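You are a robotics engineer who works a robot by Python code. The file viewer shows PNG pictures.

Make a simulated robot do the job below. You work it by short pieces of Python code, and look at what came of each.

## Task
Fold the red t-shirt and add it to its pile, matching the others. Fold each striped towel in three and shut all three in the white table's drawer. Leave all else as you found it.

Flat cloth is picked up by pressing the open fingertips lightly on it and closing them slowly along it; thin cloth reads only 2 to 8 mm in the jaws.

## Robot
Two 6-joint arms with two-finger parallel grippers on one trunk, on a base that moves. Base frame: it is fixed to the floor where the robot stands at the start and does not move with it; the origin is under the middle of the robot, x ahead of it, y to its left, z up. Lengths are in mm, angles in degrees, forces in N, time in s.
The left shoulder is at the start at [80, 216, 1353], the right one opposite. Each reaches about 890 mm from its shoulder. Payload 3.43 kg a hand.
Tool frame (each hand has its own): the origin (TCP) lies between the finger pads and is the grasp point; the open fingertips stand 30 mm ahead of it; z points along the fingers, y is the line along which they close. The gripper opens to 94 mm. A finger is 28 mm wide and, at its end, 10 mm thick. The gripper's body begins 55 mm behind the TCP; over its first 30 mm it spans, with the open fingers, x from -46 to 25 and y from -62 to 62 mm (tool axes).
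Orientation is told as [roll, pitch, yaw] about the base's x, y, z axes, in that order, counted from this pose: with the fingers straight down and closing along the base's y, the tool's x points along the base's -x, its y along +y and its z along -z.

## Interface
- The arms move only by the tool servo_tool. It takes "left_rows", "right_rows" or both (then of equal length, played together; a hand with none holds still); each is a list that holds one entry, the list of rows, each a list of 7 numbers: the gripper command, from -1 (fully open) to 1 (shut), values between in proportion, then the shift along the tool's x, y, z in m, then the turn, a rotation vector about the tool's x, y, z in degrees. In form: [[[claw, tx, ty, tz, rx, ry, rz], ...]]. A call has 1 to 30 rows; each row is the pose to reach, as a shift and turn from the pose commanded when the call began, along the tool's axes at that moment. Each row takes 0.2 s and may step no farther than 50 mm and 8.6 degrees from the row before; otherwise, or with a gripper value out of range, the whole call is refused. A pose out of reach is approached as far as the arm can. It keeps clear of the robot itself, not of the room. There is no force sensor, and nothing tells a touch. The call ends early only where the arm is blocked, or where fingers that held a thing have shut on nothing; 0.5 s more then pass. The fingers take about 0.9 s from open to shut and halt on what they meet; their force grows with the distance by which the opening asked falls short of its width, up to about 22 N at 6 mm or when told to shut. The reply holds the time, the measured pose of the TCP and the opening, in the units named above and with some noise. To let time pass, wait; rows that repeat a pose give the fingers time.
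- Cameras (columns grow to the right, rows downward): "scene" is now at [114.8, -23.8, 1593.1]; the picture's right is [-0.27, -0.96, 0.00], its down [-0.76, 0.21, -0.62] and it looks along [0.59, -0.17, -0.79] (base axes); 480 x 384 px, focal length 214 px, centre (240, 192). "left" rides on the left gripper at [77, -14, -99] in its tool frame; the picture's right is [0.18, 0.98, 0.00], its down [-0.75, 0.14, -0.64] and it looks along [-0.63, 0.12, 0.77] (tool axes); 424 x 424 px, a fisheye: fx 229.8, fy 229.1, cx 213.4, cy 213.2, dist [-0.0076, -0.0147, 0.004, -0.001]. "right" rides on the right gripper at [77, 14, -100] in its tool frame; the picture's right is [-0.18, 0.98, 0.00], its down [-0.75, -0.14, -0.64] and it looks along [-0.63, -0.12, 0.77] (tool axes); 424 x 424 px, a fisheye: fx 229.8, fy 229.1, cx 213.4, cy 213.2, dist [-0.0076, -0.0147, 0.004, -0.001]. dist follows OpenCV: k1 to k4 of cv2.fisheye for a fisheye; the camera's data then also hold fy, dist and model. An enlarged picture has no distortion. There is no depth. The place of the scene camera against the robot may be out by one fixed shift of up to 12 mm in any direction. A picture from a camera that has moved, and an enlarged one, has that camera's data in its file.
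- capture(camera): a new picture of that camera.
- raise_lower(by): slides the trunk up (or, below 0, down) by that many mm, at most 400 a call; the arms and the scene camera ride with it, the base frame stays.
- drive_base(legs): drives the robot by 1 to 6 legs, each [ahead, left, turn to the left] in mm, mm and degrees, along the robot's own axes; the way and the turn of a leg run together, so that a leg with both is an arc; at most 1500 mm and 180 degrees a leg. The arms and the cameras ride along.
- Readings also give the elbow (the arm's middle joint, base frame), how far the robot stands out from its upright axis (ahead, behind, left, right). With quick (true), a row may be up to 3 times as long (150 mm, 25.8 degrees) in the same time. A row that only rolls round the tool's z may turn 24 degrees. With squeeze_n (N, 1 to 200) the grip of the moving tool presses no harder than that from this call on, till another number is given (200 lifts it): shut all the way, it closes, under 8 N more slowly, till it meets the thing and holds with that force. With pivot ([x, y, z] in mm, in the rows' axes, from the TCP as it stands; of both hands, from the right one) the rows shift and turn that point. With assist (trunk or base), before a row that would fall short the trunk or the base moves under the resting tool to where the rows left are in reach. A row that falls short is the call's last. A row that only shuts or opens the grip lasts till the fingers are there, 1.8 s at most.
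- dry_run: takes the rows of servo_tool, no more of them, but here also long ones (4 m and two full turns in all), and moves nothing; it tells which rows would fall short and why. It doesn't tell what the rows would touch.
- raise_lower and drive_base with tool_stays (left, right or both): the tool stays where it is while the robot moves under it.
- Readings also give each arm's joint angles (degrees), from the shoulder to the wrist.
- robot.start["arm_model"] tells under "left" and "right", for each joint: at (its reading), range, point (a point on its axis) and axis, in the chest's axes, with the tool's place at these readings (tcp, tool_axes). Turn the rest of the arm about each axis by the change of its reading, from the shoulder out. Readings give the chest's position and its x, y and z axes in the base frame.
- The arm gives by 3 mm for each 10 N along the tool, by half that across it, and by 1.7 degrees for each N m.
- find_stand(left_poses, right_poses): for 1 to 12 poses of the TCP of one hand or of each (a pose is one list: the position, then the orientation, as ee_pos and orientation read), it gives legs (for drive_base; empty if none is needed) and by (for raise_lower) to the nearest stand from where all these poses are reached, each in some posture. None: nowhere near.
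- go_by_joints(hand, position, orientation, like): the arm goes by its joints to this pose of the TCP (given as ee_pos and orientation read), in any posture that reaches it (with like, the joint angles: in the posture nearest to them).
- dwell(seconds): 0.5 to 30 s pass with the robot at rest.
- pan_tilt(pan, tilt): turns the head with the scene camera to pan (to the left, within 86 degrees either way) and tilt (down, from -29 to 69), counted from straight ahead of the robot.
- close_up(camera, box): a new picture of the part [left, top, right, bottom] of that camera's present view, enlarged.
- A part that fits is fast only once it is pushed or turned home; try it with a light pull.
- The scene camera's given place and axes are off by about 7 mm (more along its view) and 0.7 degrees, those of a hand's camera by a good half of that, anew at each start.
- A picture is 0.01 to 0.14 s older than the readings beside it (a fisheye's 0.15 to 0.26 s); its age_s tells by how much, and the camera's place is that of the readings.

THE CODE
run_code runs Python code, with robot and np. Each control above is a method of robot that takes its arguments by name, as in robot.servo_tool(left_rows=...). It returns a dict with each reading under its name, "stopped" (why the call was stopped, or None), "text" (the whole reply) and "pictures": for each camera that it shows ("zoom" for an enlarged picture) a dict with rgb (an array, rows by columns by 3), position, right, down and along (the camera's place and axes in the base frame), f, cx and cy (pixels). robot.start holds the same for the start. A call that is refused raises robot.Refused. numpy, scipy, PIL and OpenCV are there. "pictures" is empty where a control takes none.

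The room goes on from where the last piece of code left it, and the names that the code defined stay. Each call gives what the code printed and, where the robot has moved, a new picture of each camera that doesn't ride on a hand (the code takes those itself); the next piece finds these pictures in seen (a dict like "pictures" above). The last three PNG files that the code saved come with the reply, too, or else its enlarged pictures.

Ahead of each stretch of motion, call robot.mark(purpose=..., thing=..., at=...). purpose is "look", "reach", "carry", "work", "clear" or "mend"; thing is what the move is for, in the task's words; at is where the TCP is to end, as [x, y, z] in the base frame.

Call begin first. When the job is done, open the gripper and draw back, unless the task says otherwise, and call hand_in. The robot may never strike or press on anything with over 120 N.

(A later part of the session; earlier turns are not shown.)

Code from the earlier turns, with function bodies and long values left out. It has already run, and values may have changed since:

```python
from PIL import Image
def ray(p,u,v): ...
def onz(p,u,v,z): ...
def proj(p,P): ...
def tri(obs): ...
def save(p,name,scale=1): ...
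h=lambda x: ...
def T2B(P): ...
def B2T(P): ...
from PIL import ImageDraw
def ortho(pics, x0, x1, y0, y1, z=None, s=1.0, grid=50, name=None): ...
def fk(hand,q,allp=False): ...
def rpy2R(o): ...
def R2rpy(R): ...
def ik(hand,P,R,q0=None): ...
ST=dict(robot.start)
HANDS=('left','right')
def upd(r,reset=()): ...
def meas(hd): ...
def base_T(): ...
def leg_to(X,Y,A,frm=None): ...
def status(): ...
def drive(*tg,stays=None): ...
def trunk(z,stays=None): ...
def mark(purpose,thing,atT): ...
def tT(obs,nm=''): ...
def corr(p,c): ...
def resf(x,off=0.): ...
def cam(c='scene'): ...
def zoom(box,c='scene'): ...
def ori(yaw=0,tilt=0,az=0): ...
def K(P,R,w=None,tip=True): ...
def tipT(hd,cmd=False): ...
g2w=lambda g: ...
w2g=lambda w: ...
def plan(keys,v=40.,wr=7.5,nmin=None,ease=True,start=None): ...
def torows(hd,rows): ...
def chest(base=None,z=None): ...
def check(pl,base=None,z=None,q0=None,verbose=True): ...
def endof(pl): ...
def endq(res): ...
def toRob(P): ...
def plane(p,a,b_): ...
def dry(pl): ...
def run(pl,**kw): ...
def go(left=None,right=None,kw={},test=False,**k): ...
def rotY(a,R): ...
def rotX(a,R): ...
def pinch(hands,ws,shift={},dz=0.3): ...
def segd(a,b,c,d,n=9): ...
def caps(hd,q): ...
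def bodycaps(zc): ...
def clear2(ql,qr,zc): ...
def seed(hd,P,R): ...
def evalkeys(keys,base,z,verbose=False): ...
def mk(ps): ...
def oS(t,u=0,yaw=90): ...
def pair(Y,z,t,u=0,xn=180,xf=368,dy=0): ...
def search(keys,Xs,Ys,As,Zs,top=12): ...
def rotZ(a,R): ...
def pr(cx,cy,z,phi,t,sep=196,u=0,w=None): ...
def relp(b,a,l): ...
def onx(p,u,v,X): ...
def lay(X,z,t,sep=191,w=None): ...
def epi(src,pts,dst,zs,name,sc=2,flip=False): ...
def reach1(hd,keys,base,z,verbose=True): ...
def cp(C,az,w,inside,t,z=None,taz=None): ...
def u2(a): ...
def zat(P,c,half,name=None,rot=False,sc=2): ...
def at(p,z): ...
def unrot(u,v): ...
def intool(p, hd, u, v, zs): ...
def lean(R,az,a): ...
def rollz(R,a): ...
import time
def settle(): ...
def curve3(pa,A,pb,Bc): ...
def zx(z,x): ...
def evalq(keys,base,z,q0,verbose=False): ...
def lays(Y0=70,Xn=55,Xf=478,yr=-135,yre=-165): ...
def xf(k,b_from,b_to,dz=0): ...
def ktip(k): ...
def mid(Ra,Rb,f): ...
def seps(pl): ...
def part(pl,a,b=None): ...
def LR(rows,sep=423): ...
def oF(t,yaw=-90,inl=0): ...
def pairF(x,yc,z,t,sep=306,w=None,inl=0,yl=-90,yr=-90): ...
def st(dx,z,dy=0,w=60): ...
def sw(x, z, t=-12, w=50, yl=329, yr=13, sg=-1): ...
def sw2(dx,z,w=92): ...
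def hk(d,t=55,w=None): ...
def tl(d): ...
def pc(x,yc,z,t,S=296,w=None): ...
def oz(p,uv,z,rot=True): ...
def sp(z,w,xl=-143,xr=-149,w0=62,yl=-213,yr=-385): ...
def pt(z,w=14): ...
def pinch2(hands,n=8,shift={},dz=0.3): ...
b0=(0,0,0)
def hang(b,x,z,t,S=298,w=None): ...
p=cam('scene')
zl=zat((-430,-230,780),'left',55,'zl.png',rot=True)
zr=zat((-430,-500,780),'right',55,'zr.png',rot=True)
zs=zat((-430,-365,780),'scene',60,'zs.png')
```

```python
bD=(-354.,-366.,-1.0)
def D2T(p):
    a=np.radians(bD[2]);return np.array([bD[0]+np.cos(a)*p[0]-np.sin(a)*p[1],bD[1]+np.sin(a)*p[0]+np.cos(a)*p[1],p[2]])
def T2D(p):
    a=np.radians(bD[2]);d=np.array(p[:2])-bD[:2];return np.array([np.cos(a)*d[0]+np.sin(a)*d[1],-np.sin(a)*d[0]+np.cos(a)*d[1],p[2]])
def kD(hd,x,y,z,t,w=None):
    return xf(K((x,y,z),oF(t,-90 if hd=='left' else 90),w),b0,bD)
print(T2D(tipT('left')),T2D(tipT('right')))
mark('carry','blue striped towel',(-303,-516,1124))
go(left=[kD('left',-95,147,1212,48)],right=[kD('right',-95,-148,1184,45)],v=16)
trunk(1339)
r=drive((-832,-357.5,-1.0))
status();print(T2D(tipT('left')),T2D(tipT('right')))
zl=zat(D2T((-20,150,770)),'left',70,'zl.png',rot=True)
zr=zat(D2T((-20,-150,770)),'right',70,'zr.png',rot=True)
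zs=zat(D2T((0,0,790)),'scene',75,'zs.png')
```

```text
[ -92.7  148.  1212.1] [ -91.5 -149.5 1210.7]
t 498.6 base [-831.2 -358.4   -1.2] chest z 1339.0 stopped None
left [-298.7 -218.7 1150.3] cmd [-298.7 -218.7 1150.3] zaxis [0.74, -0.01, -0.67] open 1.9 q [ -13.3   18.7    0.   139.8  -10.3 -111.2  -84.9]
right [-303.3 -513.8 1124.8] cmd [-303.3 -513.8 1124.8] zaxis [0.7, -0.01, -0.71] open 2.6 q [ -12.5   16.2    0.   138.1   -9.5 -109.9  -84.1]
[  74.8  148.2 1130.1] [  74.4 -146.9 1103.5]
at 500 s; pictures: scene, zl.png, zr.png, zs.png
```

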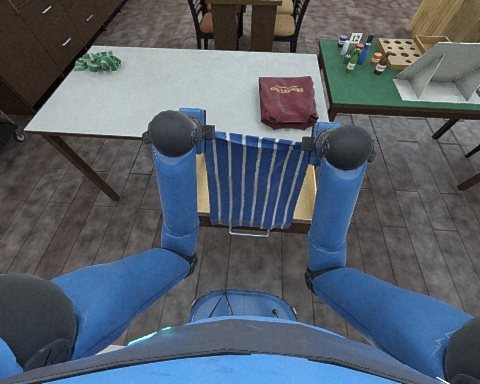

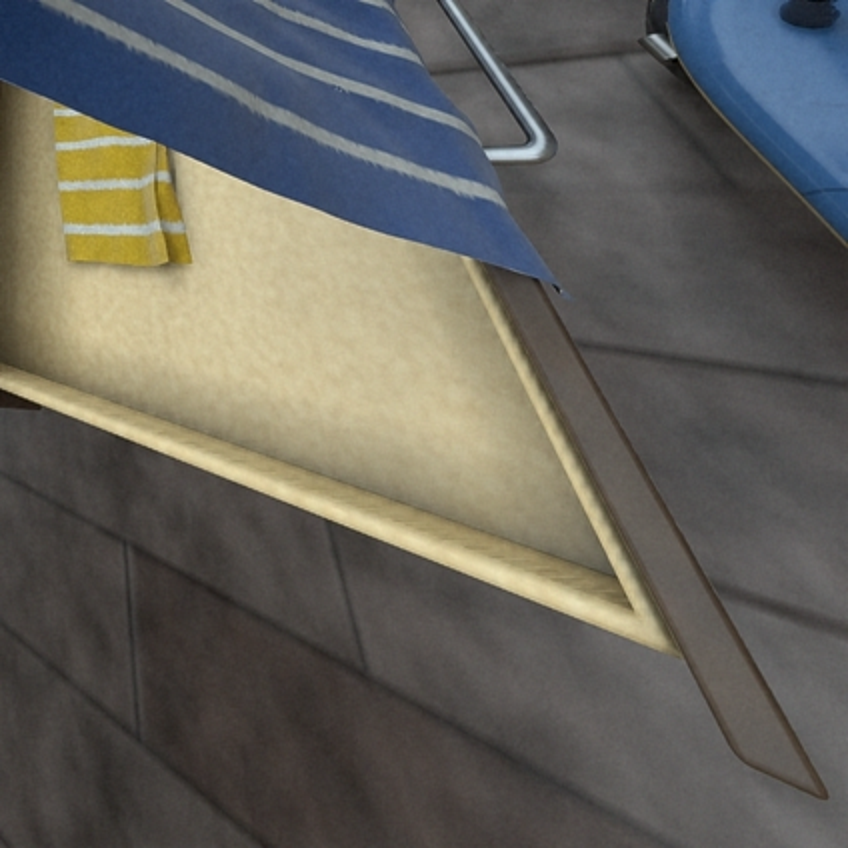

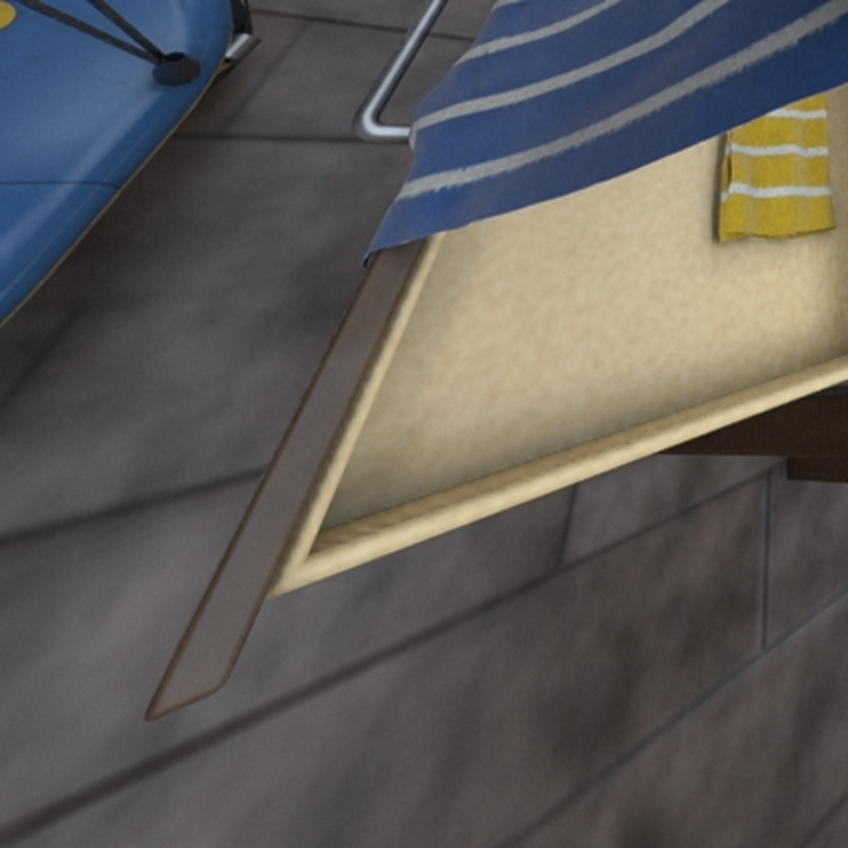

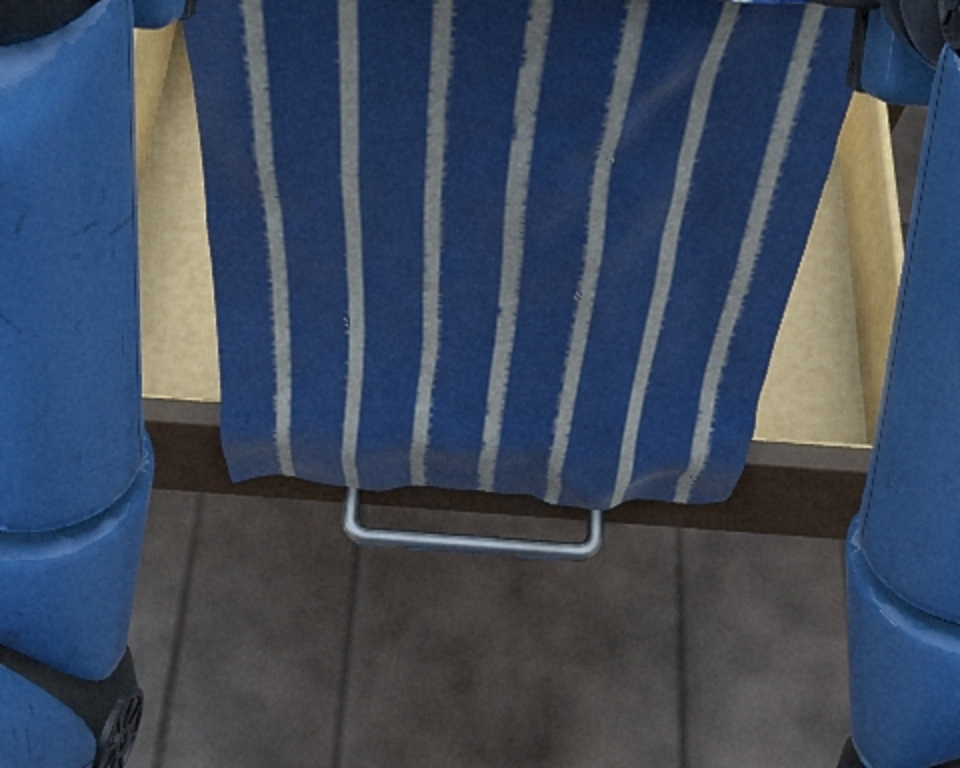

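```python
def tD(obs,nm=''):
    X,res=tri([(p,h(u),h(v)) for p,u,v in obs]); d=T2D(B2T(X)); print(nm,d,np.array(res)); return d
def onx(p,uv,x,rot=False):
    # point on the plane x=const (drawer frame)
    a=T2D(oz(p,uv,600,rot));b=T2D(oz(p,uv,900,rot));return a+(b-a)*(x-a[0])/(b[0]-a[0])
tD([(zl,*unrot(572,298)),(zs,231,484)],'BL');tD([(zr,*unrot(366,268)),(zs,727,500)],'BR')
print('panel L',[T2D(oz(zl,uv,767)) for uv in [(743,762),(828,800),(495,272),(540,282)]])
print('panel R',[T2D(oz(zr,uv,767)) for uv in [(222,690),(147,720),(425,240),(378,253)]])
print('panel S',[T2D(oz(zs,uv,767,False)) for uv in [(150,398),(150,421),(860,445),(860,470)]])
print('inner corner',T2D(oz(zl,(633,613),750)),T2D(oz(zr,(310,555),750)))
print('yellow',[T2D(oz(zl,uv,668)) for uv in [(192,264),(167,147),(67,262)]],[T2D(oz(zr,uv,668)) for uv in [(718,240),(725,133),(834,229)]])
for uv in [(231,484),(350,490),(487,491),(615,509),(727,500)]: print(onx(zs,uv,-32),onx(zs,uv,-42))
zl2=zat(D2T((-25,165,750)),'left',20,'zl.png',rot=True)
zr2=zat(D2T((-25,-165,750)),'right',20,'zr.png',rot=True)
```

```text
BL [-38.  162.3 702. ] [1.6 1.6]
BR [ -28.1 -158.6  712.8] [0.1 0.1]
panel L [array([-12. , 299.8, 767. ]), array([-27.2, 299.6, 767. ]), array([-13.9, 161.3, 767. ]), array([-28.5, 163.9, 767. ])]
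panel R [array([ -10.4, -294.5,  767. ]), array([ -26.4, -293.8,  767. ]), array([ -10.2, -155.5,  767. ]), array([ -26.7, -159.9,  767. ])]
panel S [array([-10.8, 211.3, 767. ]), array([-26.3, 208.5, 767. ]), array([  -7.2, -230.2,  767. ]), array([ -23.7, -228.9,  767. ])]
inner corner [ -1.4 275.  750. ] [  -0.7 -268.7  750. ]
yellow [array([188. , 162.6, 668. ]), array([193.3,  59. , 668. ]), array([324.5, 174.6, 668. ])] [array([ 207.5, -158.2,  668. ]), array([203.1, -58.5, 668. ]), array([ 346.5, -160. ,  668. ])]
[-32.  166.9 683.3] [-42.  162.2 709.8]
[-32.   86.2 689. ] [-42.   84.  715.4]
[-32.   -4.4 706.2] [-42.   -3.9 732. ]
[-32.  -89.4 691.3] [-42.  -86.3 717.6]
[ -32.  -156.7  722.3] [ -42.  -151.6  747.7]
at 500 s; pictures: zl.png, zr.png
```

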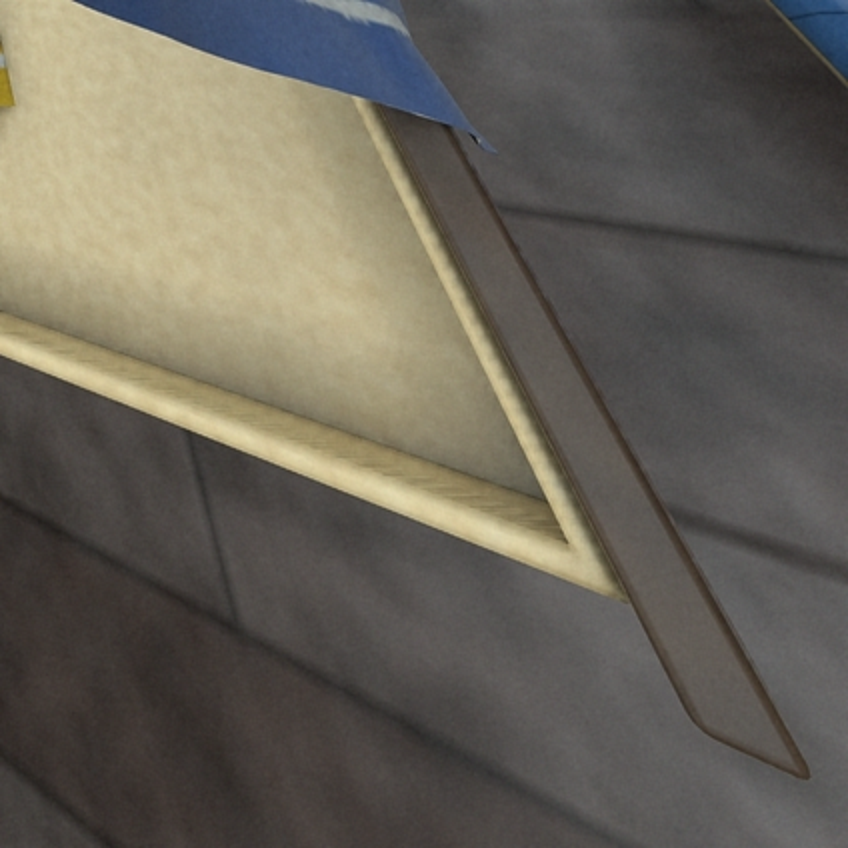

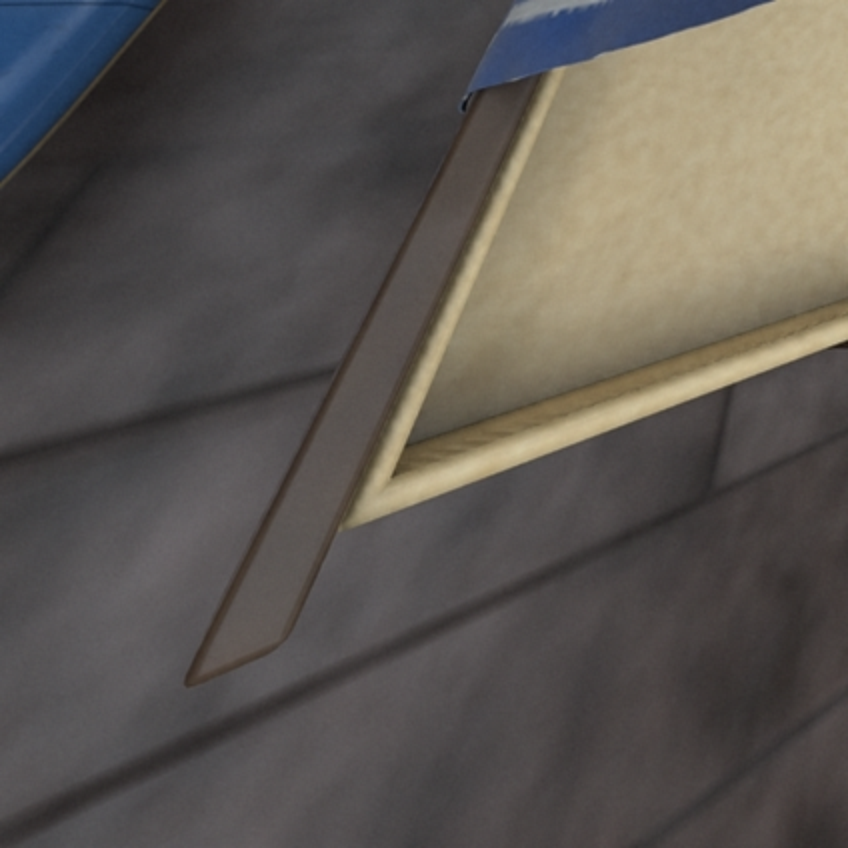

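```python
def pD(xr,zr,xl,zl,t,w=None,yl=148,yr=-147): return kD('left',xl,yl,zl,t,w),kD('right',xr,yr,zr,t,w)
A=mk([pD(100,1098,105,1132,46),pD(118,1060,124,1095,42),pD(95,1000,97,1035,36)])
q0={hd:ST[hd+'_joint angles'] for hd in HANDS}
evalq(A,base_T(),1339,q0,True)
Bk=mk([pD(95,935,97,970,36),pD(75,850,75,885,24),pD(115,808,115,843,14),pD(163,760,165,793,3),pD(150,740,140,770,-4),pD(120,712,98,730,-10),pD(83.5,678,48.5,678,-15)])
evalq(Bk,base_T(),1274,q0,True)
mark('work','blue striped towel',D2T((95,-147,960)))
go(**A,v=[20,24,28])
trunk(1274)
status();print(T2D(tipT('left')),T2D(tipT('right')))
zl=zat(D2T((20,150,750)),'left',90,'zl.png',rot=True)
zr=zat(D2T((20,-150,750)),'right',90,'zr.png',rot=True)
zs=zat(D2T((0,0,770)),'scene',75,'zs.png')
```

```text
0 err 0.0 arms 192 body 129 margin 5 [ -11.1   23.1  132.9   -8.7 -110.3  -85.1] [ -12.1   17.7  132.2   -8.8 -104.3  -83.9]
1 err 0.0 arms 192 body 127 margin 8 [ -10.2   22.3  126.2   -7.3 -106.9  -84.3] [ -11.2   17.4  125.3   -7.4 -101.1  -83.3]
2 err 0.0 arms 192 body 96 margin 9 [ -10.4   15.8  125.5   -6.5 -105.6  -83.1] [-11.3  11.9 123.   -6.6 -99.3 -82.1]
0 err 0.0 arms 192 body 85 margin 9 [ -10.4   15.8  125.5   -6.5 -105.6  -83.1] [-11.3  11.9 123.   -6.6 -99.3 -82.1]
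1 err 0.0 arms 193 body 71 margin 10 [  -9.8   12.1  117.    -4.2 -105.5  -81.9] [-10.7   9.7 113.2  -4.3 -99.2 -81.1]
2 err 0.0 arms 193 body 113 margin 10 [  -8.1   20.9   98.1   -2.1 -105.2  -82.4] [ -8.9  19.4  93.8  -2.1 -99.4 -81.9]
3 err 0.0 arms 193 body 183 margin 16 [ -6.7  34.4  67.9  -0.4 -99.3 -83.1] [ -7.4  34.1  62.5  -0.4 -93.6 -82.8]
4 err 0.0 arms 193 body 185 margin 13 [  -6.7   34.8   63.     0.5 -101.8  -83. ] [ -7.2  37.8  52.4   0.5 -94.1 -83. ]
5 err 0.0 arms 191 body 168 margin 13 [  -6.9   31.4   61.1    1.3 -102.4  -82.7] [ -7.3  37.7  46.9   1.2 -94.5 -82.9]
6 err 0.0 arms 191 body 144 margin 14 [  -7.3   26.9   58.5    2.  -100.2  -82.4] [ -7.5  35.9  42.9   1.9 -93.8 -82.8]
t 503.6 base [-831.6 -358.4   -1.1] chest z 1273.7 stopped None
left [-274.2 -219.6  995.7] cmd [-274.2 -219.6  995.7] zaxis [0.59, -0.01, -0.81] open 1.9 q [ -11.4   15.5    0.   126.2   -6.9 -105.8  -83. ]
right [-281.8 -514.   961.2] cmd [-281.8 -514.   961.2] zaxis [0.59, -0.02, -0.81] open 2.6 q [ -10.9   11.2    0.   124.6   -6.9 -100.2  -82.1]
[ 95.  147.8 971.5] [  92.4 -146.9  937. ]
at 505 s; pictures: scene, zl.png, zr.png, zs.png
```

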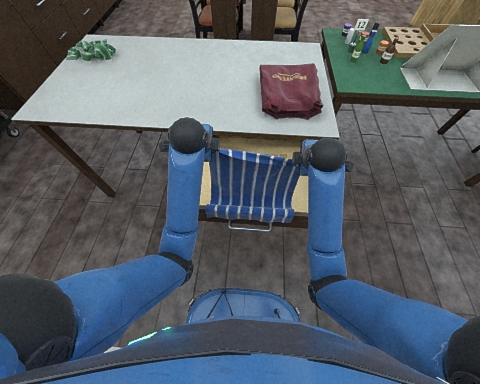

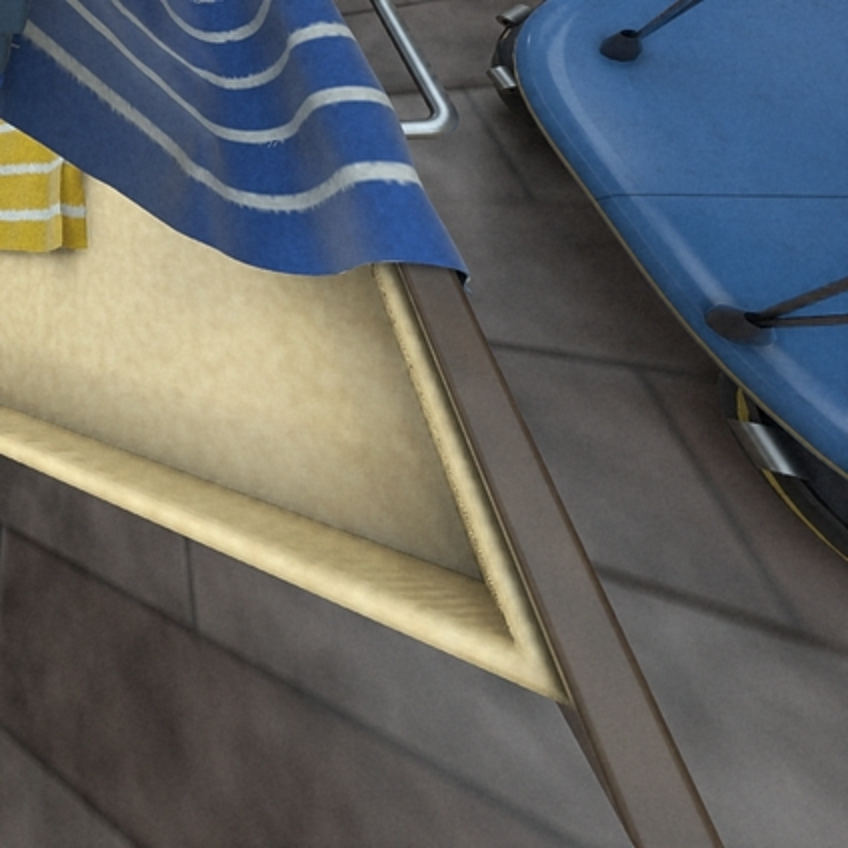

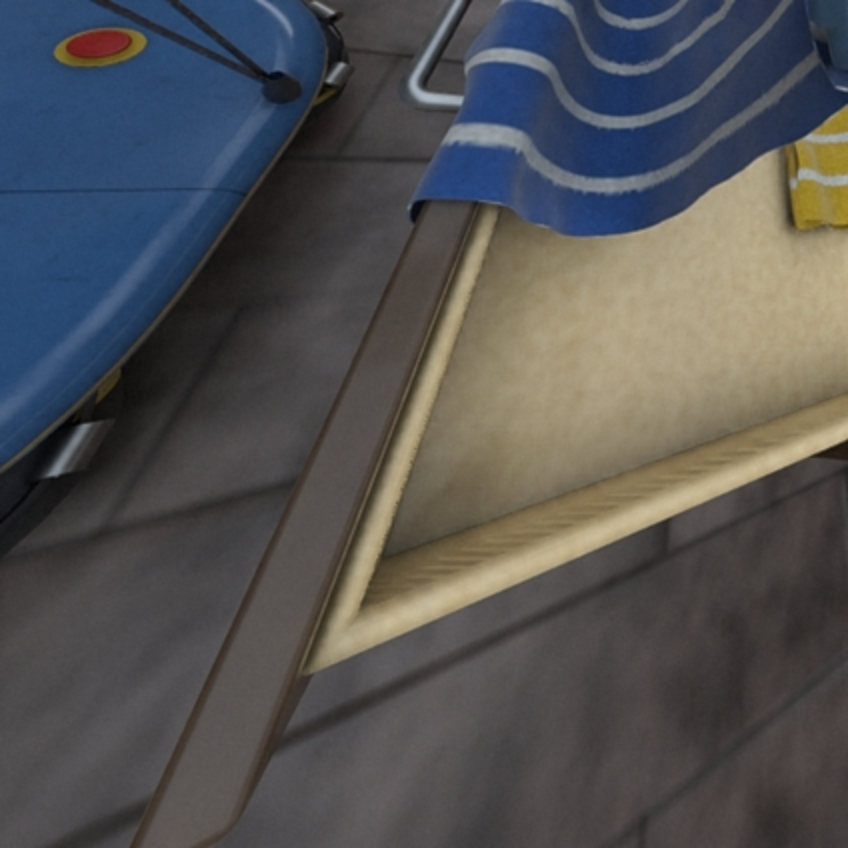

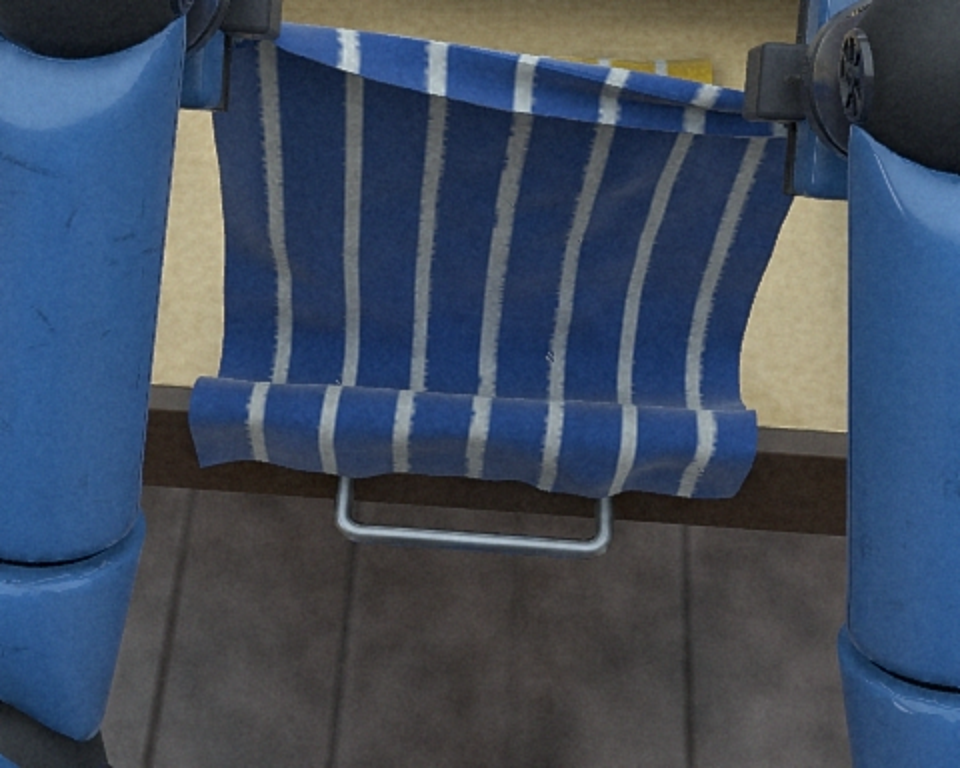

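```python
def ony(p,uv,y,rot=True):
    a=T2D(oz(p,uv,600,rot));b=T2D(oz(p,uv,900,rot));return a+(b-a)*(y-a[1])/(b[1]-a[1])
src='''
def sim(path,cs,mus,quad,n=15,l=27.4,X0=None,dt=4e-4,th=2.2,floor=663.5,boxes=(),snap=(),settle=0.6):
    """path: rows (t,x,z,tilt). chain node 0 = free edge, node n = fingertip"""
    M=len(cs);g=9810.;cs=np.array(cs,float);mus=np.array(mus,float)[:,None];quad=np.array(quad,bool)[:,None]
    k=(cs**3*g/l**2)[:,None];path=np.array(path,float);T=path[-1,0]+settle
    if X0 is None:
        X0=np.stack([np.full(n+1,path[0,1]),path[0,2]-l*(n-np.arange(n+1))],1)
    X=np.tile(np.vstack([X0,X0[-1:]]),(M,1,1)) if X0.ndim==2 else X0.copy()
    V=np.zeros_like(X);m=np.ones((1,n+2,1));m[0,0]=.5
    ii,jj=np.nonzero((np.arange(n+1)[:,None]-np.arange(n)[None]>2)|(np.arange(n+1)[:,None]-np.arange(n)[None]<-1))
    N=int(T/dt);ts=np.arange(N)*dt;H=np.stack([np.interp(ts,path[:,0],path[:,c]) for c in (1,2,3)],1);out=[];sn=set(int(s/dt) for s in snap)
    for it in range(N):
        hx,hz,tl=H[it];X[:,n]=hx,hz;X[:,n+1]=hx-l*np.sin(np.radians(tl)),hz+l*np.cos(np.radians(tl))
        E=X[:,1:]-X[:,:-1];Ln=np.sqrt((E**2).sum(2));U=E/Ln[...,None]
        f=(6e5*(Ln-l)+150*((V[:,1:]-V[:,:-1])*U).sum(2))[...,None]*U
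        F=np.zeros_like(X);F[:,:-1]+=f;F[:,1:]-=f;F[...,1]-=g*m[...,0];F-=6*V*m
        cr=U[:,:-1,0]*U[:,1:,1]-U[:,:-1,1]*U[:,1:,0];a=np.arctan2(cr,(U[:,:-1]*U[:,1:]).sum(2))
        tq=k*np.where(quad,np.sin(a),a);Nn=np.stack([-U[...,1],U[...,0]],2)/l
        f1=tq[...,None]*Nn[:,:-1];f2=tq[...,None]*Nn[:,1:];F[:,:-2]-=f1;F[:,1:-1]+=f1+f2;F[:,2:]-=f2
        pn=np.maximum(floor+th/2-X[...,1],0);fn=np.maximum(1e5*pn-200*V[...,1]*(pn>0),0)*(pn>0);F[...,1]+=fn
        F[...,0]-=np.clip(V[...,0]*600,-mus*fn,mus*fn)
        pw=np.maximum(th/2-X[...,0],0)*(X[...,1]<760);F[...,0]+=1e5*pw
        if it%25==0:
            D=X[:,ii]-X[:,jj];t=np.clip((D*U[:,jj]).sum(2),0,l);near=np.nonzero(((D-t[...,None]*U[:,jj])**2).sum(2)<64);mi,pi,pj=near[0],ii[near[1]],jj[near[1]]
        if len(mi):
            u=U[mi,pj];D=X[mi,pi]-X[mi,pj];t=np.clip((D*u).sum(1),0,l);R=D-t[:,None]*u;d=np.sqrt((R**2).sum(1))+1e-9;nn=R/d[:,None];t=t/l
            rv=V[mi,pi]-(1-t)[:,None]*V[mi,pj]-t[:,None]*V[mi,pj+1];p=np.maximum(th-d,0)
            fn=np.maximum(1e5*p-100*(rv*nn).sum(1),0)*(p>0);mu=mus[mi,0]
            ff=fn[:,None]*nn-np.clip((rv*u).sum(1)*250,-mu*fn,mu*fn)[:,None]*u
            np.add.at(F,(mi,pi),ff);np.add.at(F,(mi,pj),-(1-t)[:,None]*ff);np.add.at(F,(mi,pj+1),-t[:,None]*ff)
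        V+=dt*F/m;V[:,n:]=0;X+=dt*V
        if it in sn: out.append(X.copy())
    out.append(X.copy());return out
def plotsim(outs,name,labels,x0=-30,x1=260,z0=650,z1=800,s=1.5):
    M=len(outs[0]);W=int((x1-x0)*s);Hh=int((z1-z0)*s);nc=2;im=Image.new('RGB',(W*nc,Hh*((M+nc-1)//nc)),'white');d=ImageDraw.Draw(im)
    for mI in range(M):
        t=Image.new('RGB',(W,Hh),'white');d=ImageDraw.Draw(t)
        for x in range(0,x1,25): d.line([((x-x0)*s,0),((x-x0)*s,Hh)],fill=(225,225,225));d.text(((x-x0)*s,Hh-11),str(x),fill='gray')
        for j,o in enumerate(outs):
            col=(0,0,0) if j==len(outs)-1 else [(255,150,150),(120,200,120),(140,140,255),(220,180,60),(200,120,220)][j%5]
            d.line([((p[0]-x0)*s,(z1-p[1])*s) for p in o[mI][:-1]],fill=col,width=2 if j==len(outs)-1 else 1)
        d.text((3,3),labels[mI],fill='red');im.paste(t,(W*(mI%nc),Hh*(mI//nc)))
    im.save(name)
'''
exec(src)
t0=time.time()
def mkpath(pts,v=130):
    t=0;o=[(0,*pts[0])]
    for a,b in zip(pts[:-1],pts[1:]):
        t+=max(np.hypot(b[0]-a[0],b[1]-a[1])/v,.1);o.append((t,*b))
    return np.array(o)
pts=[(170,1085,40),(168,1074,40),(145,1058,40),(100,1020,38),(50,972,36),(30,950,35),(45,920,32),(90,875,25),(150,815,12),(175,775,3),(150,742,-4),(120,715,-10),(86,680,-15)]
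P=mkpath(pts)
par=[(c,mu,q) for c in (16,22,28) for q in (0,1) for mu in (0.5,)]
o=sim(P,*zip(*par),snap=[P[5,0],P[7,0],P[9,0]])
plotsim(o,'sim.png',[str(p) for p in par]);print(time.time()-t0)
print([ony(zl,uv,166).round() for uv in [(465,272),(400,263),(370,264),(320,276),(270,270),(220,248),(160,222),(90,178),(0,120)]])
print([ony(zr,uv,-160).round() for uv in [(414,203),(470,202),(505,208),(570,235),(630,232),(680,212),(740,175),(800,135)]])
```

```text
1.8120830059051514
[array([-35., 166., 727.]), array([-12., 166., 734.]), array([  0., 166., 725.]), array([ 26., 166., 672.]), array([ 53., 166., 675.]), array([ 71., 166., 732.]), array([ 88., 166., 790.]), array([ 96., 166., 868.]), array([102., 166., 938.])]
[array([ -27., -160.,  792.]), array([ -10., -160.,  791.]), array([   2., -160.,  780.]), array([  35., -160.,  720.]), array([  67., -160.,  717.]), array([  83., -160.,  758.]), array([  92., -160.,  824.]), array([  97., -160.,  878.])]
at 505 s; pictures: sim.png
```

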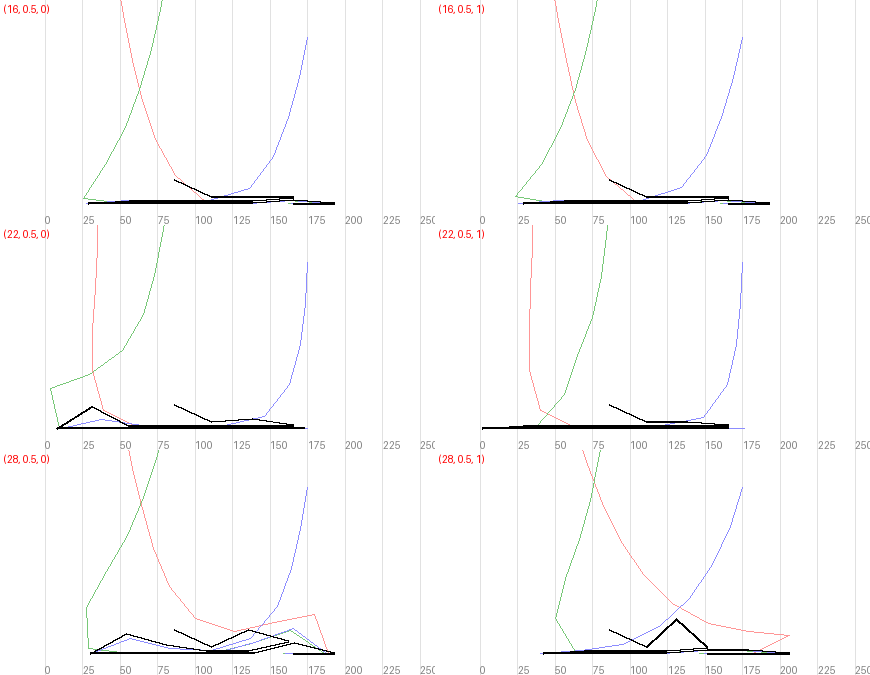

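```python
src2=src.replace("pn=np.maximum(floor+th/2-X[...,1],0);","sx=np.clip((X[...,0]-ystep[0])/25,0,1);pn=np.maximum(floor+ystep[1]*sx*sx*(3-2*sx)+th/2-X[...,1],0);").replace("settle=0.6)","settle=0.6,ystep=(185,14))").replace("F-=6*V*m","F-=3*V*m")
exec(src2)
par=[(c,mu,q) for c,mu,q in [(18,.4,0),(18,.8,0),(22,.4,0),(22,.8,0),(26,.4,0),(26,.8,0),(24,.6,1),(28,.6,1)]]
def mkp(pts):
    t=0;o=[(0,*pts[0][:3])]
    for a,b in zip(pts[:-1],pts[1:]):
        t+=max(np.hypot(b[0]-a[0],b[1]-a[1])/b[3],.1);o.append((t,*b[:3]))
    return np.array(o)
pts=[(265,1105,40,0),(235,1090,40,70),(185,1072,40,80),(125,1046,38,90),(70,1000,36,100),(30,955,35,100),(35,925,32,90),(80,875,25,100),(145,815,12,110),(172,778,3,100),(150,745,-4,90),(120,715,-10,90),(86,680,-15,80)]
P=mkp(pts)
o=sim(P,*zip(*par),snap=[P[3,0],P[5,0],P[7,0],P[9,0]])
plotsim(o,'sim.png',[str(p) for p in par],x1=280,z1=770)
for j in range(len(o)): print(np.round(o[j][:,0,0]))
print('min',np.round(o[-1][:,:12,0].min(1)),'max',np.round(o[-1][:,6:15,0].max(1)))
```

```text
[205. 224. 213. 231. 220. 237. 226. 233.]
[193. 209. 197. 213. 199. 219. 206. 209.]
[194. 208. 197. 213. 200. 219. 206. 209.]
[198. 211. 201. 215. 203. 221. 208. 212.]
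[199. 213. 201. 216. 202. 220. 211. 218.]
min [ 8. 25. 11. 27. 13. 31. 23. 29.] max [145. 162. 148. 163. 148. 164. 160. 166.]
at 505 s; pictures: sim.png
```

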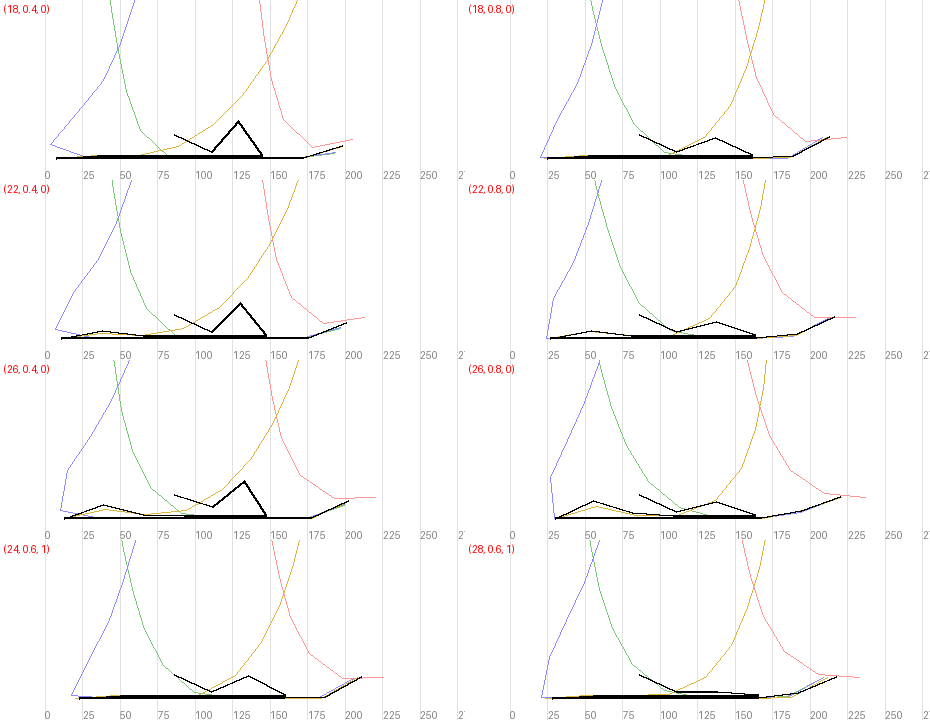

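```python
def trial(pts,snaps,name='sim.png'):
    P=mkp(pts);o=sim(P,*zip(*par),snap=[P[i,0] for i in snaps])
    plotsim(o,name,[str(p) for p in par],x1=280,z1=770)
    print('edge',[np.round(oo[:,0,0]).astype(int).tolist() for oo in (o[0],o[1],o[-1])])
    print('fold1',np.round(o[-1][:,:12,0].min(1)),o[-1][:,:12,0].argmin(1),'fold2',np.round(o[-1][:,7:15,0].max(1)),7+o[-1][:,7:15,0].argmax(1),'top',np.round(o[-1][:,:14,1].max(1)))
    return o
pts=[(240,1105,40,0),(210,1090,40,70),(160,1072,40,80),(100,1048,38,90),(50,1005,36,100),(20,965,35,100),(32,930,32,90),(85,885,25,100),(150,825,12,110),(188,785,3,100),(180,750,0,90),(140,715,-8,90),(98,680,-15,80)]
o=trial(pts,[3,5,7,9,10,11])
```

```text
edge [[169, 190, 177, 203, 186, 210, 195, 206], [162, 175, 166, 181, 171, 187, 175, 181], [172, 178, 172, 181, 176, 187, 178, 178]]
fold1 [ 7. 13.  8. 16. 11. 23. 13. 13.] [6 6 6 6 6 6 6 6] fold2 [172. 178. 172. 177. 173. 176. 178. 178.] [12 12 12 12 12 12 12 12] top [680. 669. 680. 675. 678. 684. 669. 669.]
at 505 s; pictures: sim.png
```

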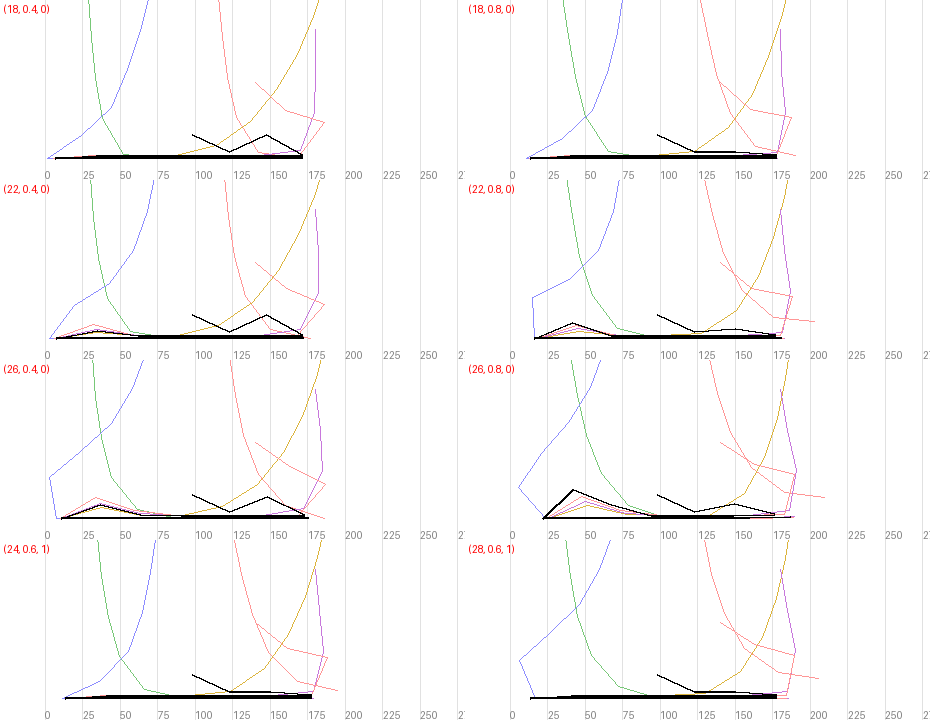

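```python
lift=[pD(105,1040,105,1075,48),pD(150,1108,150,1143,58),pD(240,1120,240,1155,58)]
ph1=[pD(240,1105,240,1140,57),pD(210,1090,210,1125,55),pD(160,1072,160,1107,54),pD(100,1048,98,1083,52),pD(50,1005,47,1040,48),pD(20,965,18,1000,44)]
ph2=[pD(32,930,32,965,38),pD(85,885,88,920,28),pD(150,825,156,859,14),pD(188,785,194,819,5),pD(180,750,180,785,2),pD(140,715,125,745,-6),pD(98,680,64,680,-13)]
q0={hd:ST[hd+'_joint angles'] for hd in HANDS}
for tz in (1300,1315):
    print(tz);evalq(mk(lift+ph1+ph2),base_T(),tz,q0,True)
```

```text
1300
0 err 0.0 arms 192 body 102 margin 11 [ -11.4   18.9  133.    -8.8 -104.4  -84.4] [-12.   14.1 131.1  -8.9 -97.7 -83.2]
1 err 0.0 arms 192 body 139 margin 16 [-10.8  26.2 130.1  -9.3 -98.7 -85.6] [-11.4  21.2 128.9  -9.5 -92.6 -84.4]
2 err 0.0 arms 192 body 193 margin 25 [ -8.6  36.2 111.9  -7.4 -90.4 -85.4] [ -9.1  32.1 110.9  -7.6 -85.4 -84.6]
3 err 0.0 arms 192 body 187 margin 25 [ -8.5  35.  111.2  -7.2 -89.5 -85.2] [ -9.1  31.1 110.1  -7.5 -84.5 -84.4]
4 err 0.0 arms 192 body 168 margin 22 [ -9.   31.4 116.5  -7.5 -93.3 -85.2] [ -9.6  27.3 115.2  -7.7 -87.9 -84.3]
5 err 0.0 arms 192 body 132 margin 18 [-10.2  24.7 125.9  -8.4 -97.  -84.9] [-10.8  20.3 124.2  -8.6 -91.  -83.8]
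6 err 0.0 arms 192 body 89 margin 11 [ -12.1   16.4  136.1   -9.8 -101.   -84.3] [-12.6  11.7 133.6  -9.8 -93.9 -82.9]
7 err 0.0 arms 192 body 53 margin 5 [ -13.8    7.1  141.6  -10.5 -101.4  -82.7] [-14.3   2.5 138.2 -10.5 -93.6 -81. ]
8 err 0.0 arms 192 body 43 margin 5 [-14.7   0.4 142.4 -10.4 -99.7 -81. ] [-15.3  -3.7 138.6 -10.5 -91.9 -79.3]
9 err 0.0 arms 192 body 46 margin 12 [ -13.1    2.3  135.5   -8.2 -100.5  -81. ] [-13.8  -1.3 131.8  -8.4 -93.3 -79.6]
10 err 0.0 arms 193 body 75 margin 13 [ -10.    12.2  117.4   -4.8 -101.9  -82.1] [-10.7   9.1 114.3  -4.9 -95.8 -81.2]
11 err 0.0 arms 193 body 147 margin 15 [ -7.6  26.6  87.1  -1.9 -99.9 -82.9] [ -8.2  24.5  84.3  -1.9 -94.9 -82.4]
12 err 0.0 arms 193 body 209 margin 20 [ -6.6  38.7  60.2  -0.6 -93.9 -83.4] [ -7.1  37.7  55.9  -0.6 -88.6 -83. ]
13 err 0.0 arms 193 body 207 margin 15 [ -6.6  38.4  54.8  -0.2 -91.2 -83.3] [ -7.1  39.8  45.9  -0.2 -83.7 -83. ]
14 err 0.0 arms 192 body 186 margin 11 [ -6.9  34.2  54.8   0.7 -95.  -83. ] [ -7.2  40.5  37.9   0.7 -84.4 -83.1]
15 err 0.0 arms 191 body 165 margin 6 [ -7.3  30.1  49.    1.7 -92.  -82.7] [ -7.3  41.8  27.8   1.6 -82.4 -83.2]
1315
0 err 0.0 arms 192 body 94 margin 13 [ -11.4   16.7  132.4   -8.7 -101.5  -84. ] [-12.   12.1 130.1  -8.9 -94.8 -82.7]
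1 err 0.0 arms 192 body 130 margin 17 [-10.8  23.9 129.8  -9.3 -96.1 -85.2] [-11.4  19.1 128.3  -9.5 -89.9 -84. ]
2 err 0.0 arms 192 body 186 margin 27 [ -8.6  34.3 111.7  -7.4 -88.3 -85.2] [ -9.1  30.4 110.4  -7.7 -83.3 -84.3]
3 err 0.0 arms 192 body 181 margin 28 [ -8.5  33.2 110.9  -7.3 -87.5 -85. ] [ -9.1  29.4 109.5  -7.5 -82.3 -84.1]
4 err 0.0 arms 192 body 161 margin 24 [ -9.   29.5 116.2  -7.5 -91.1 -84.9] [ -9.6  25.6 114.6  -7.8 -85.6 -83.9]
5 err 0.0 arms 192 body 125 margin 21 [-10.2  22.7 125.4  -8.4 -94.5 -84.6] [-10.8  18.4 123.5  -8.6 -88.4 -83.4]
6 err 0.0 arms 192 body 82 margin 12 [-12.1  14.1 135.4  -9.7 -98.  -83.8] [-12.6   9.6 132.6  -9.8 -90.9 -82.4]
7 err 0.0 arms 192 body 50 margin 6 [-13.8   4.7 140.6 -10.4 -98.  -82.1] [-14.3   0.6 136.9 -10.5 -90.4 -80.4]
8 err 0.0 arms 192 body 45 margin 6 [-14.7  -1.7 141.1 -10.3 -96.3 -80.3] [-15.3  -5.5 137.1 -10.5 -88.6 -78.7]
9 err 0.0 arms 192 body 45 margin 13 [-13.1   0.6 134.1  -8.2 -97.3 -80.6] [-13.8  -2.8 130.2  -8.3 -90.2 -79.2]
10 err 0.0 arms 193 body 72 margin 16 [-10.   10.9 116.   -4.8 -99.2 -81.8] [-10.7   8.1 112.7  -4.9 -93.2 -81. ]
11 err 0.0 arms 193 body 146 margin 17 [ -7.6  25.9  85.4  -1.9 -97.5 -82.8] [ -8.2  24.   82.3  -1.9 -92.5 -82.3]
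12 err 0.0 arms 193 body 211 margin 19 [ -6.6  38.6  57.6  -0.6 -91.3 -83.4] [ -7.1  38.   52.7  -0.6 -85.7 -83. ]
13 err 0.0 arms 193 body 211 margin 13 [ -6.6  38.7  51.5  -0.2 -88.3 -83.3] [ -7.1  40.8  41.2  -0.2 -80.1 -83. ]
14 err 0.0 arms 192 body 192 margin 8 [ -6.9  34.7  51.1   0.7 -91.8 -83. ] [ -7.2  42.7  30.8   0.8 -79.5 -83.2]
15 err 1.8 arms 191 body 174 margin -1 [ -7.3  31.5  43.7   1.7 -88.1 -82.8] [ -7.3  47.8  12.5   1.7 -72.8 -83.5]
at 505 s; pictures: none, as the robot has not moved
```

```python
e=evalq(mk(lift+ph1+ph2),base_T(),1274,q0);print(e[:,0].max(),e[:,1].min(),e[:,2].min(),e[:,3].min())
mark('mend','blue striped towel',D2T((215,-147,1136)))
go(**mk(lift),v=[30,22,16])
time.sleep(1.0)
status();print(T2D(tipT('left')),T2D(tipT('right')))
zl=zat(D2T((220,150,720)),'left',70,'zl.png',rot=True)
zr=zat(D2T((220,-150,720)),'right',70,'zr.png',rot=True)
zs=zat(D2T((200,0,780)),'scene',75,'zs.png')
```

```text
2.705476104215273e-05 191.10632629207714 44.202525292929764 2.5517909942410597
t 507.7 base [-831.6 -358.4   -1.1] chest z 1273.7 stopped None
left [-136.  -220.7 1169.8] cmd [-136.9 -221.8 1170.9] zaxis [0.85, -0.01, -0.53] open 1.9 q [ -9.2  39.5   0.  112.1  -7.9 -94.1 -85.5]
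right [-141.3 -516.6 1134.9] cmd [-142.  -516.7 1135.9] zaxis [0.85, -0.01, -0.53] open 2.6 q [ -8.3  34.9   0.  112.4  -6.6 -89.8 -85.3]
[ 240.8  149.2 1153.8] [ 240.7 -146.6 1118.9]
at 510 s; pictures: scene, zl.png, zr.png, zs.png
```

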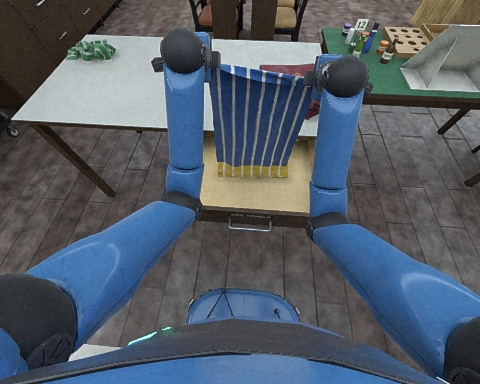

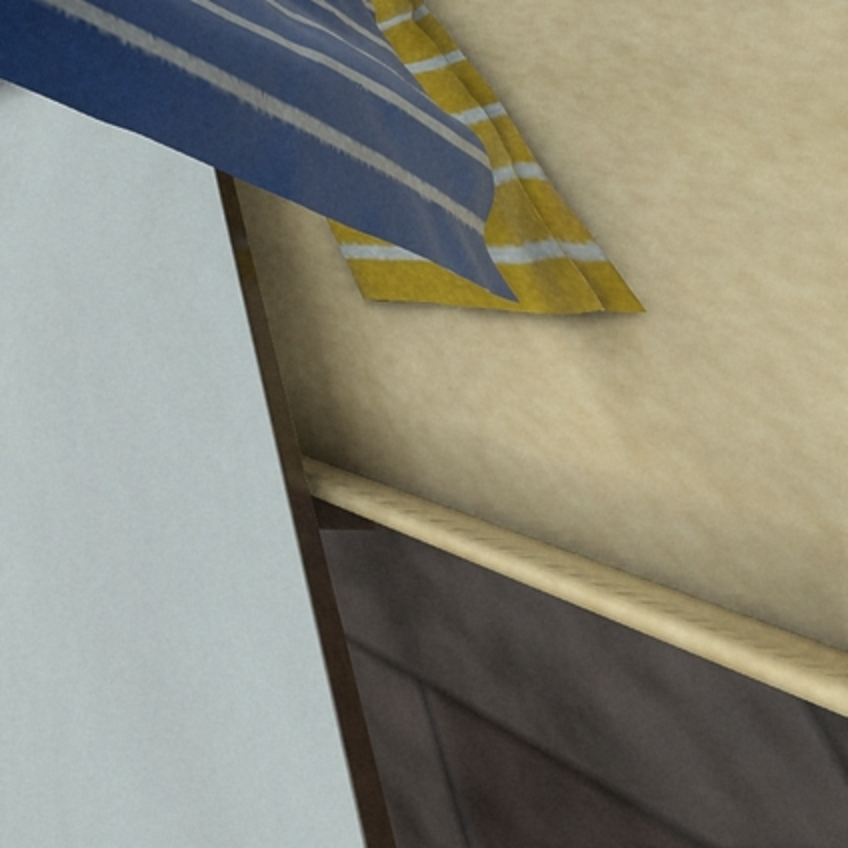

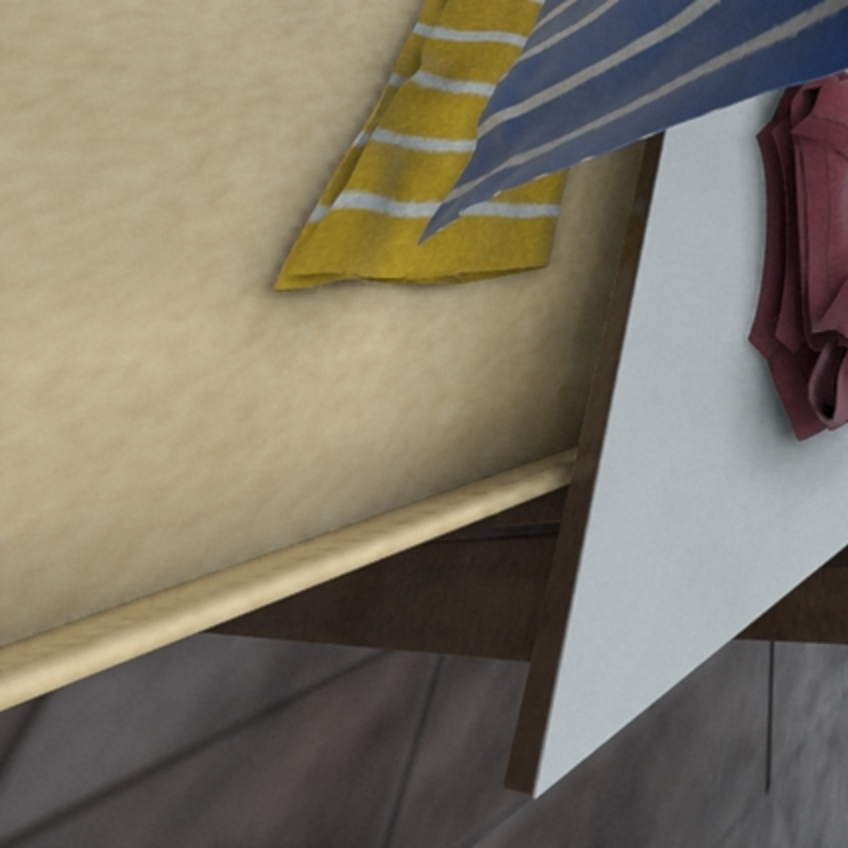

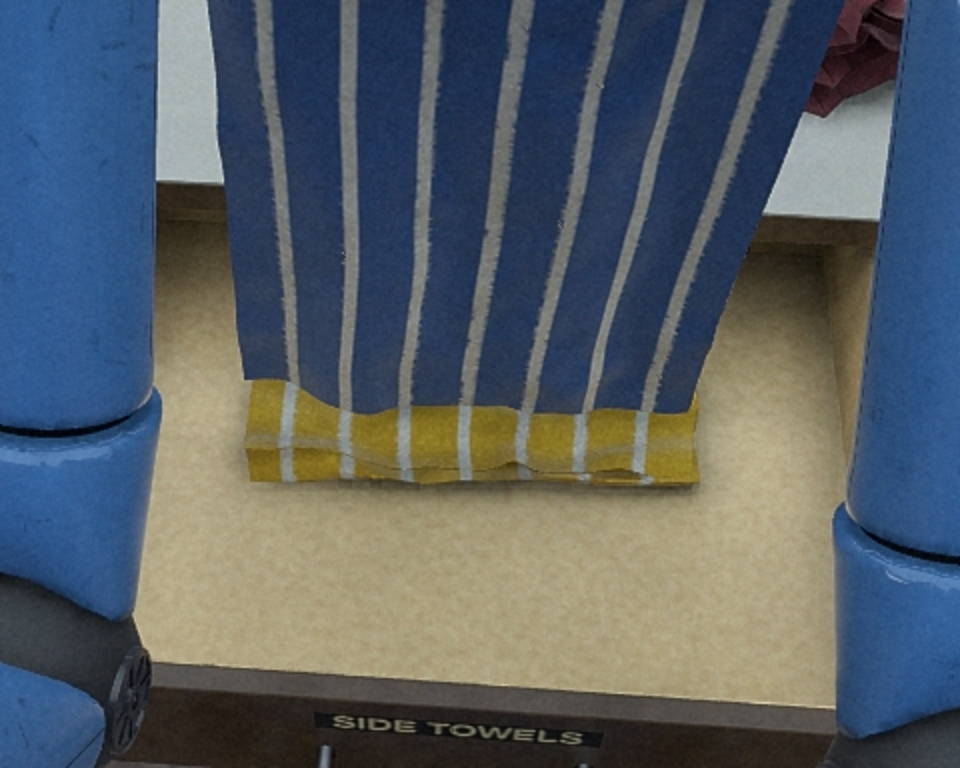

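```python
mark('work','blue striped towel',D2T((0,-147,987)))
go(**mk(ph1),v=[12,14,16,18,20,20])
print(T2D(tipT('left')),T2D(tipT('right')),ST['left_opening'],ST['right_opening'])
zl=zat(D2T((110,160,680)),'left',80,'zl.png',rot=True)
zr=zat(D2T((110,-160,680)),'right',80,'zr.png',rot=True)
zs=zat(D2T((100,0,740)),'scene',75,'zs.png')
```

```text
[  17.5  147.8 1000. ] [  20.8 -146.8  964.6] 1.9 2.6
at 515 s; pictures: scene, zl.png, zr.png, zs.png
```

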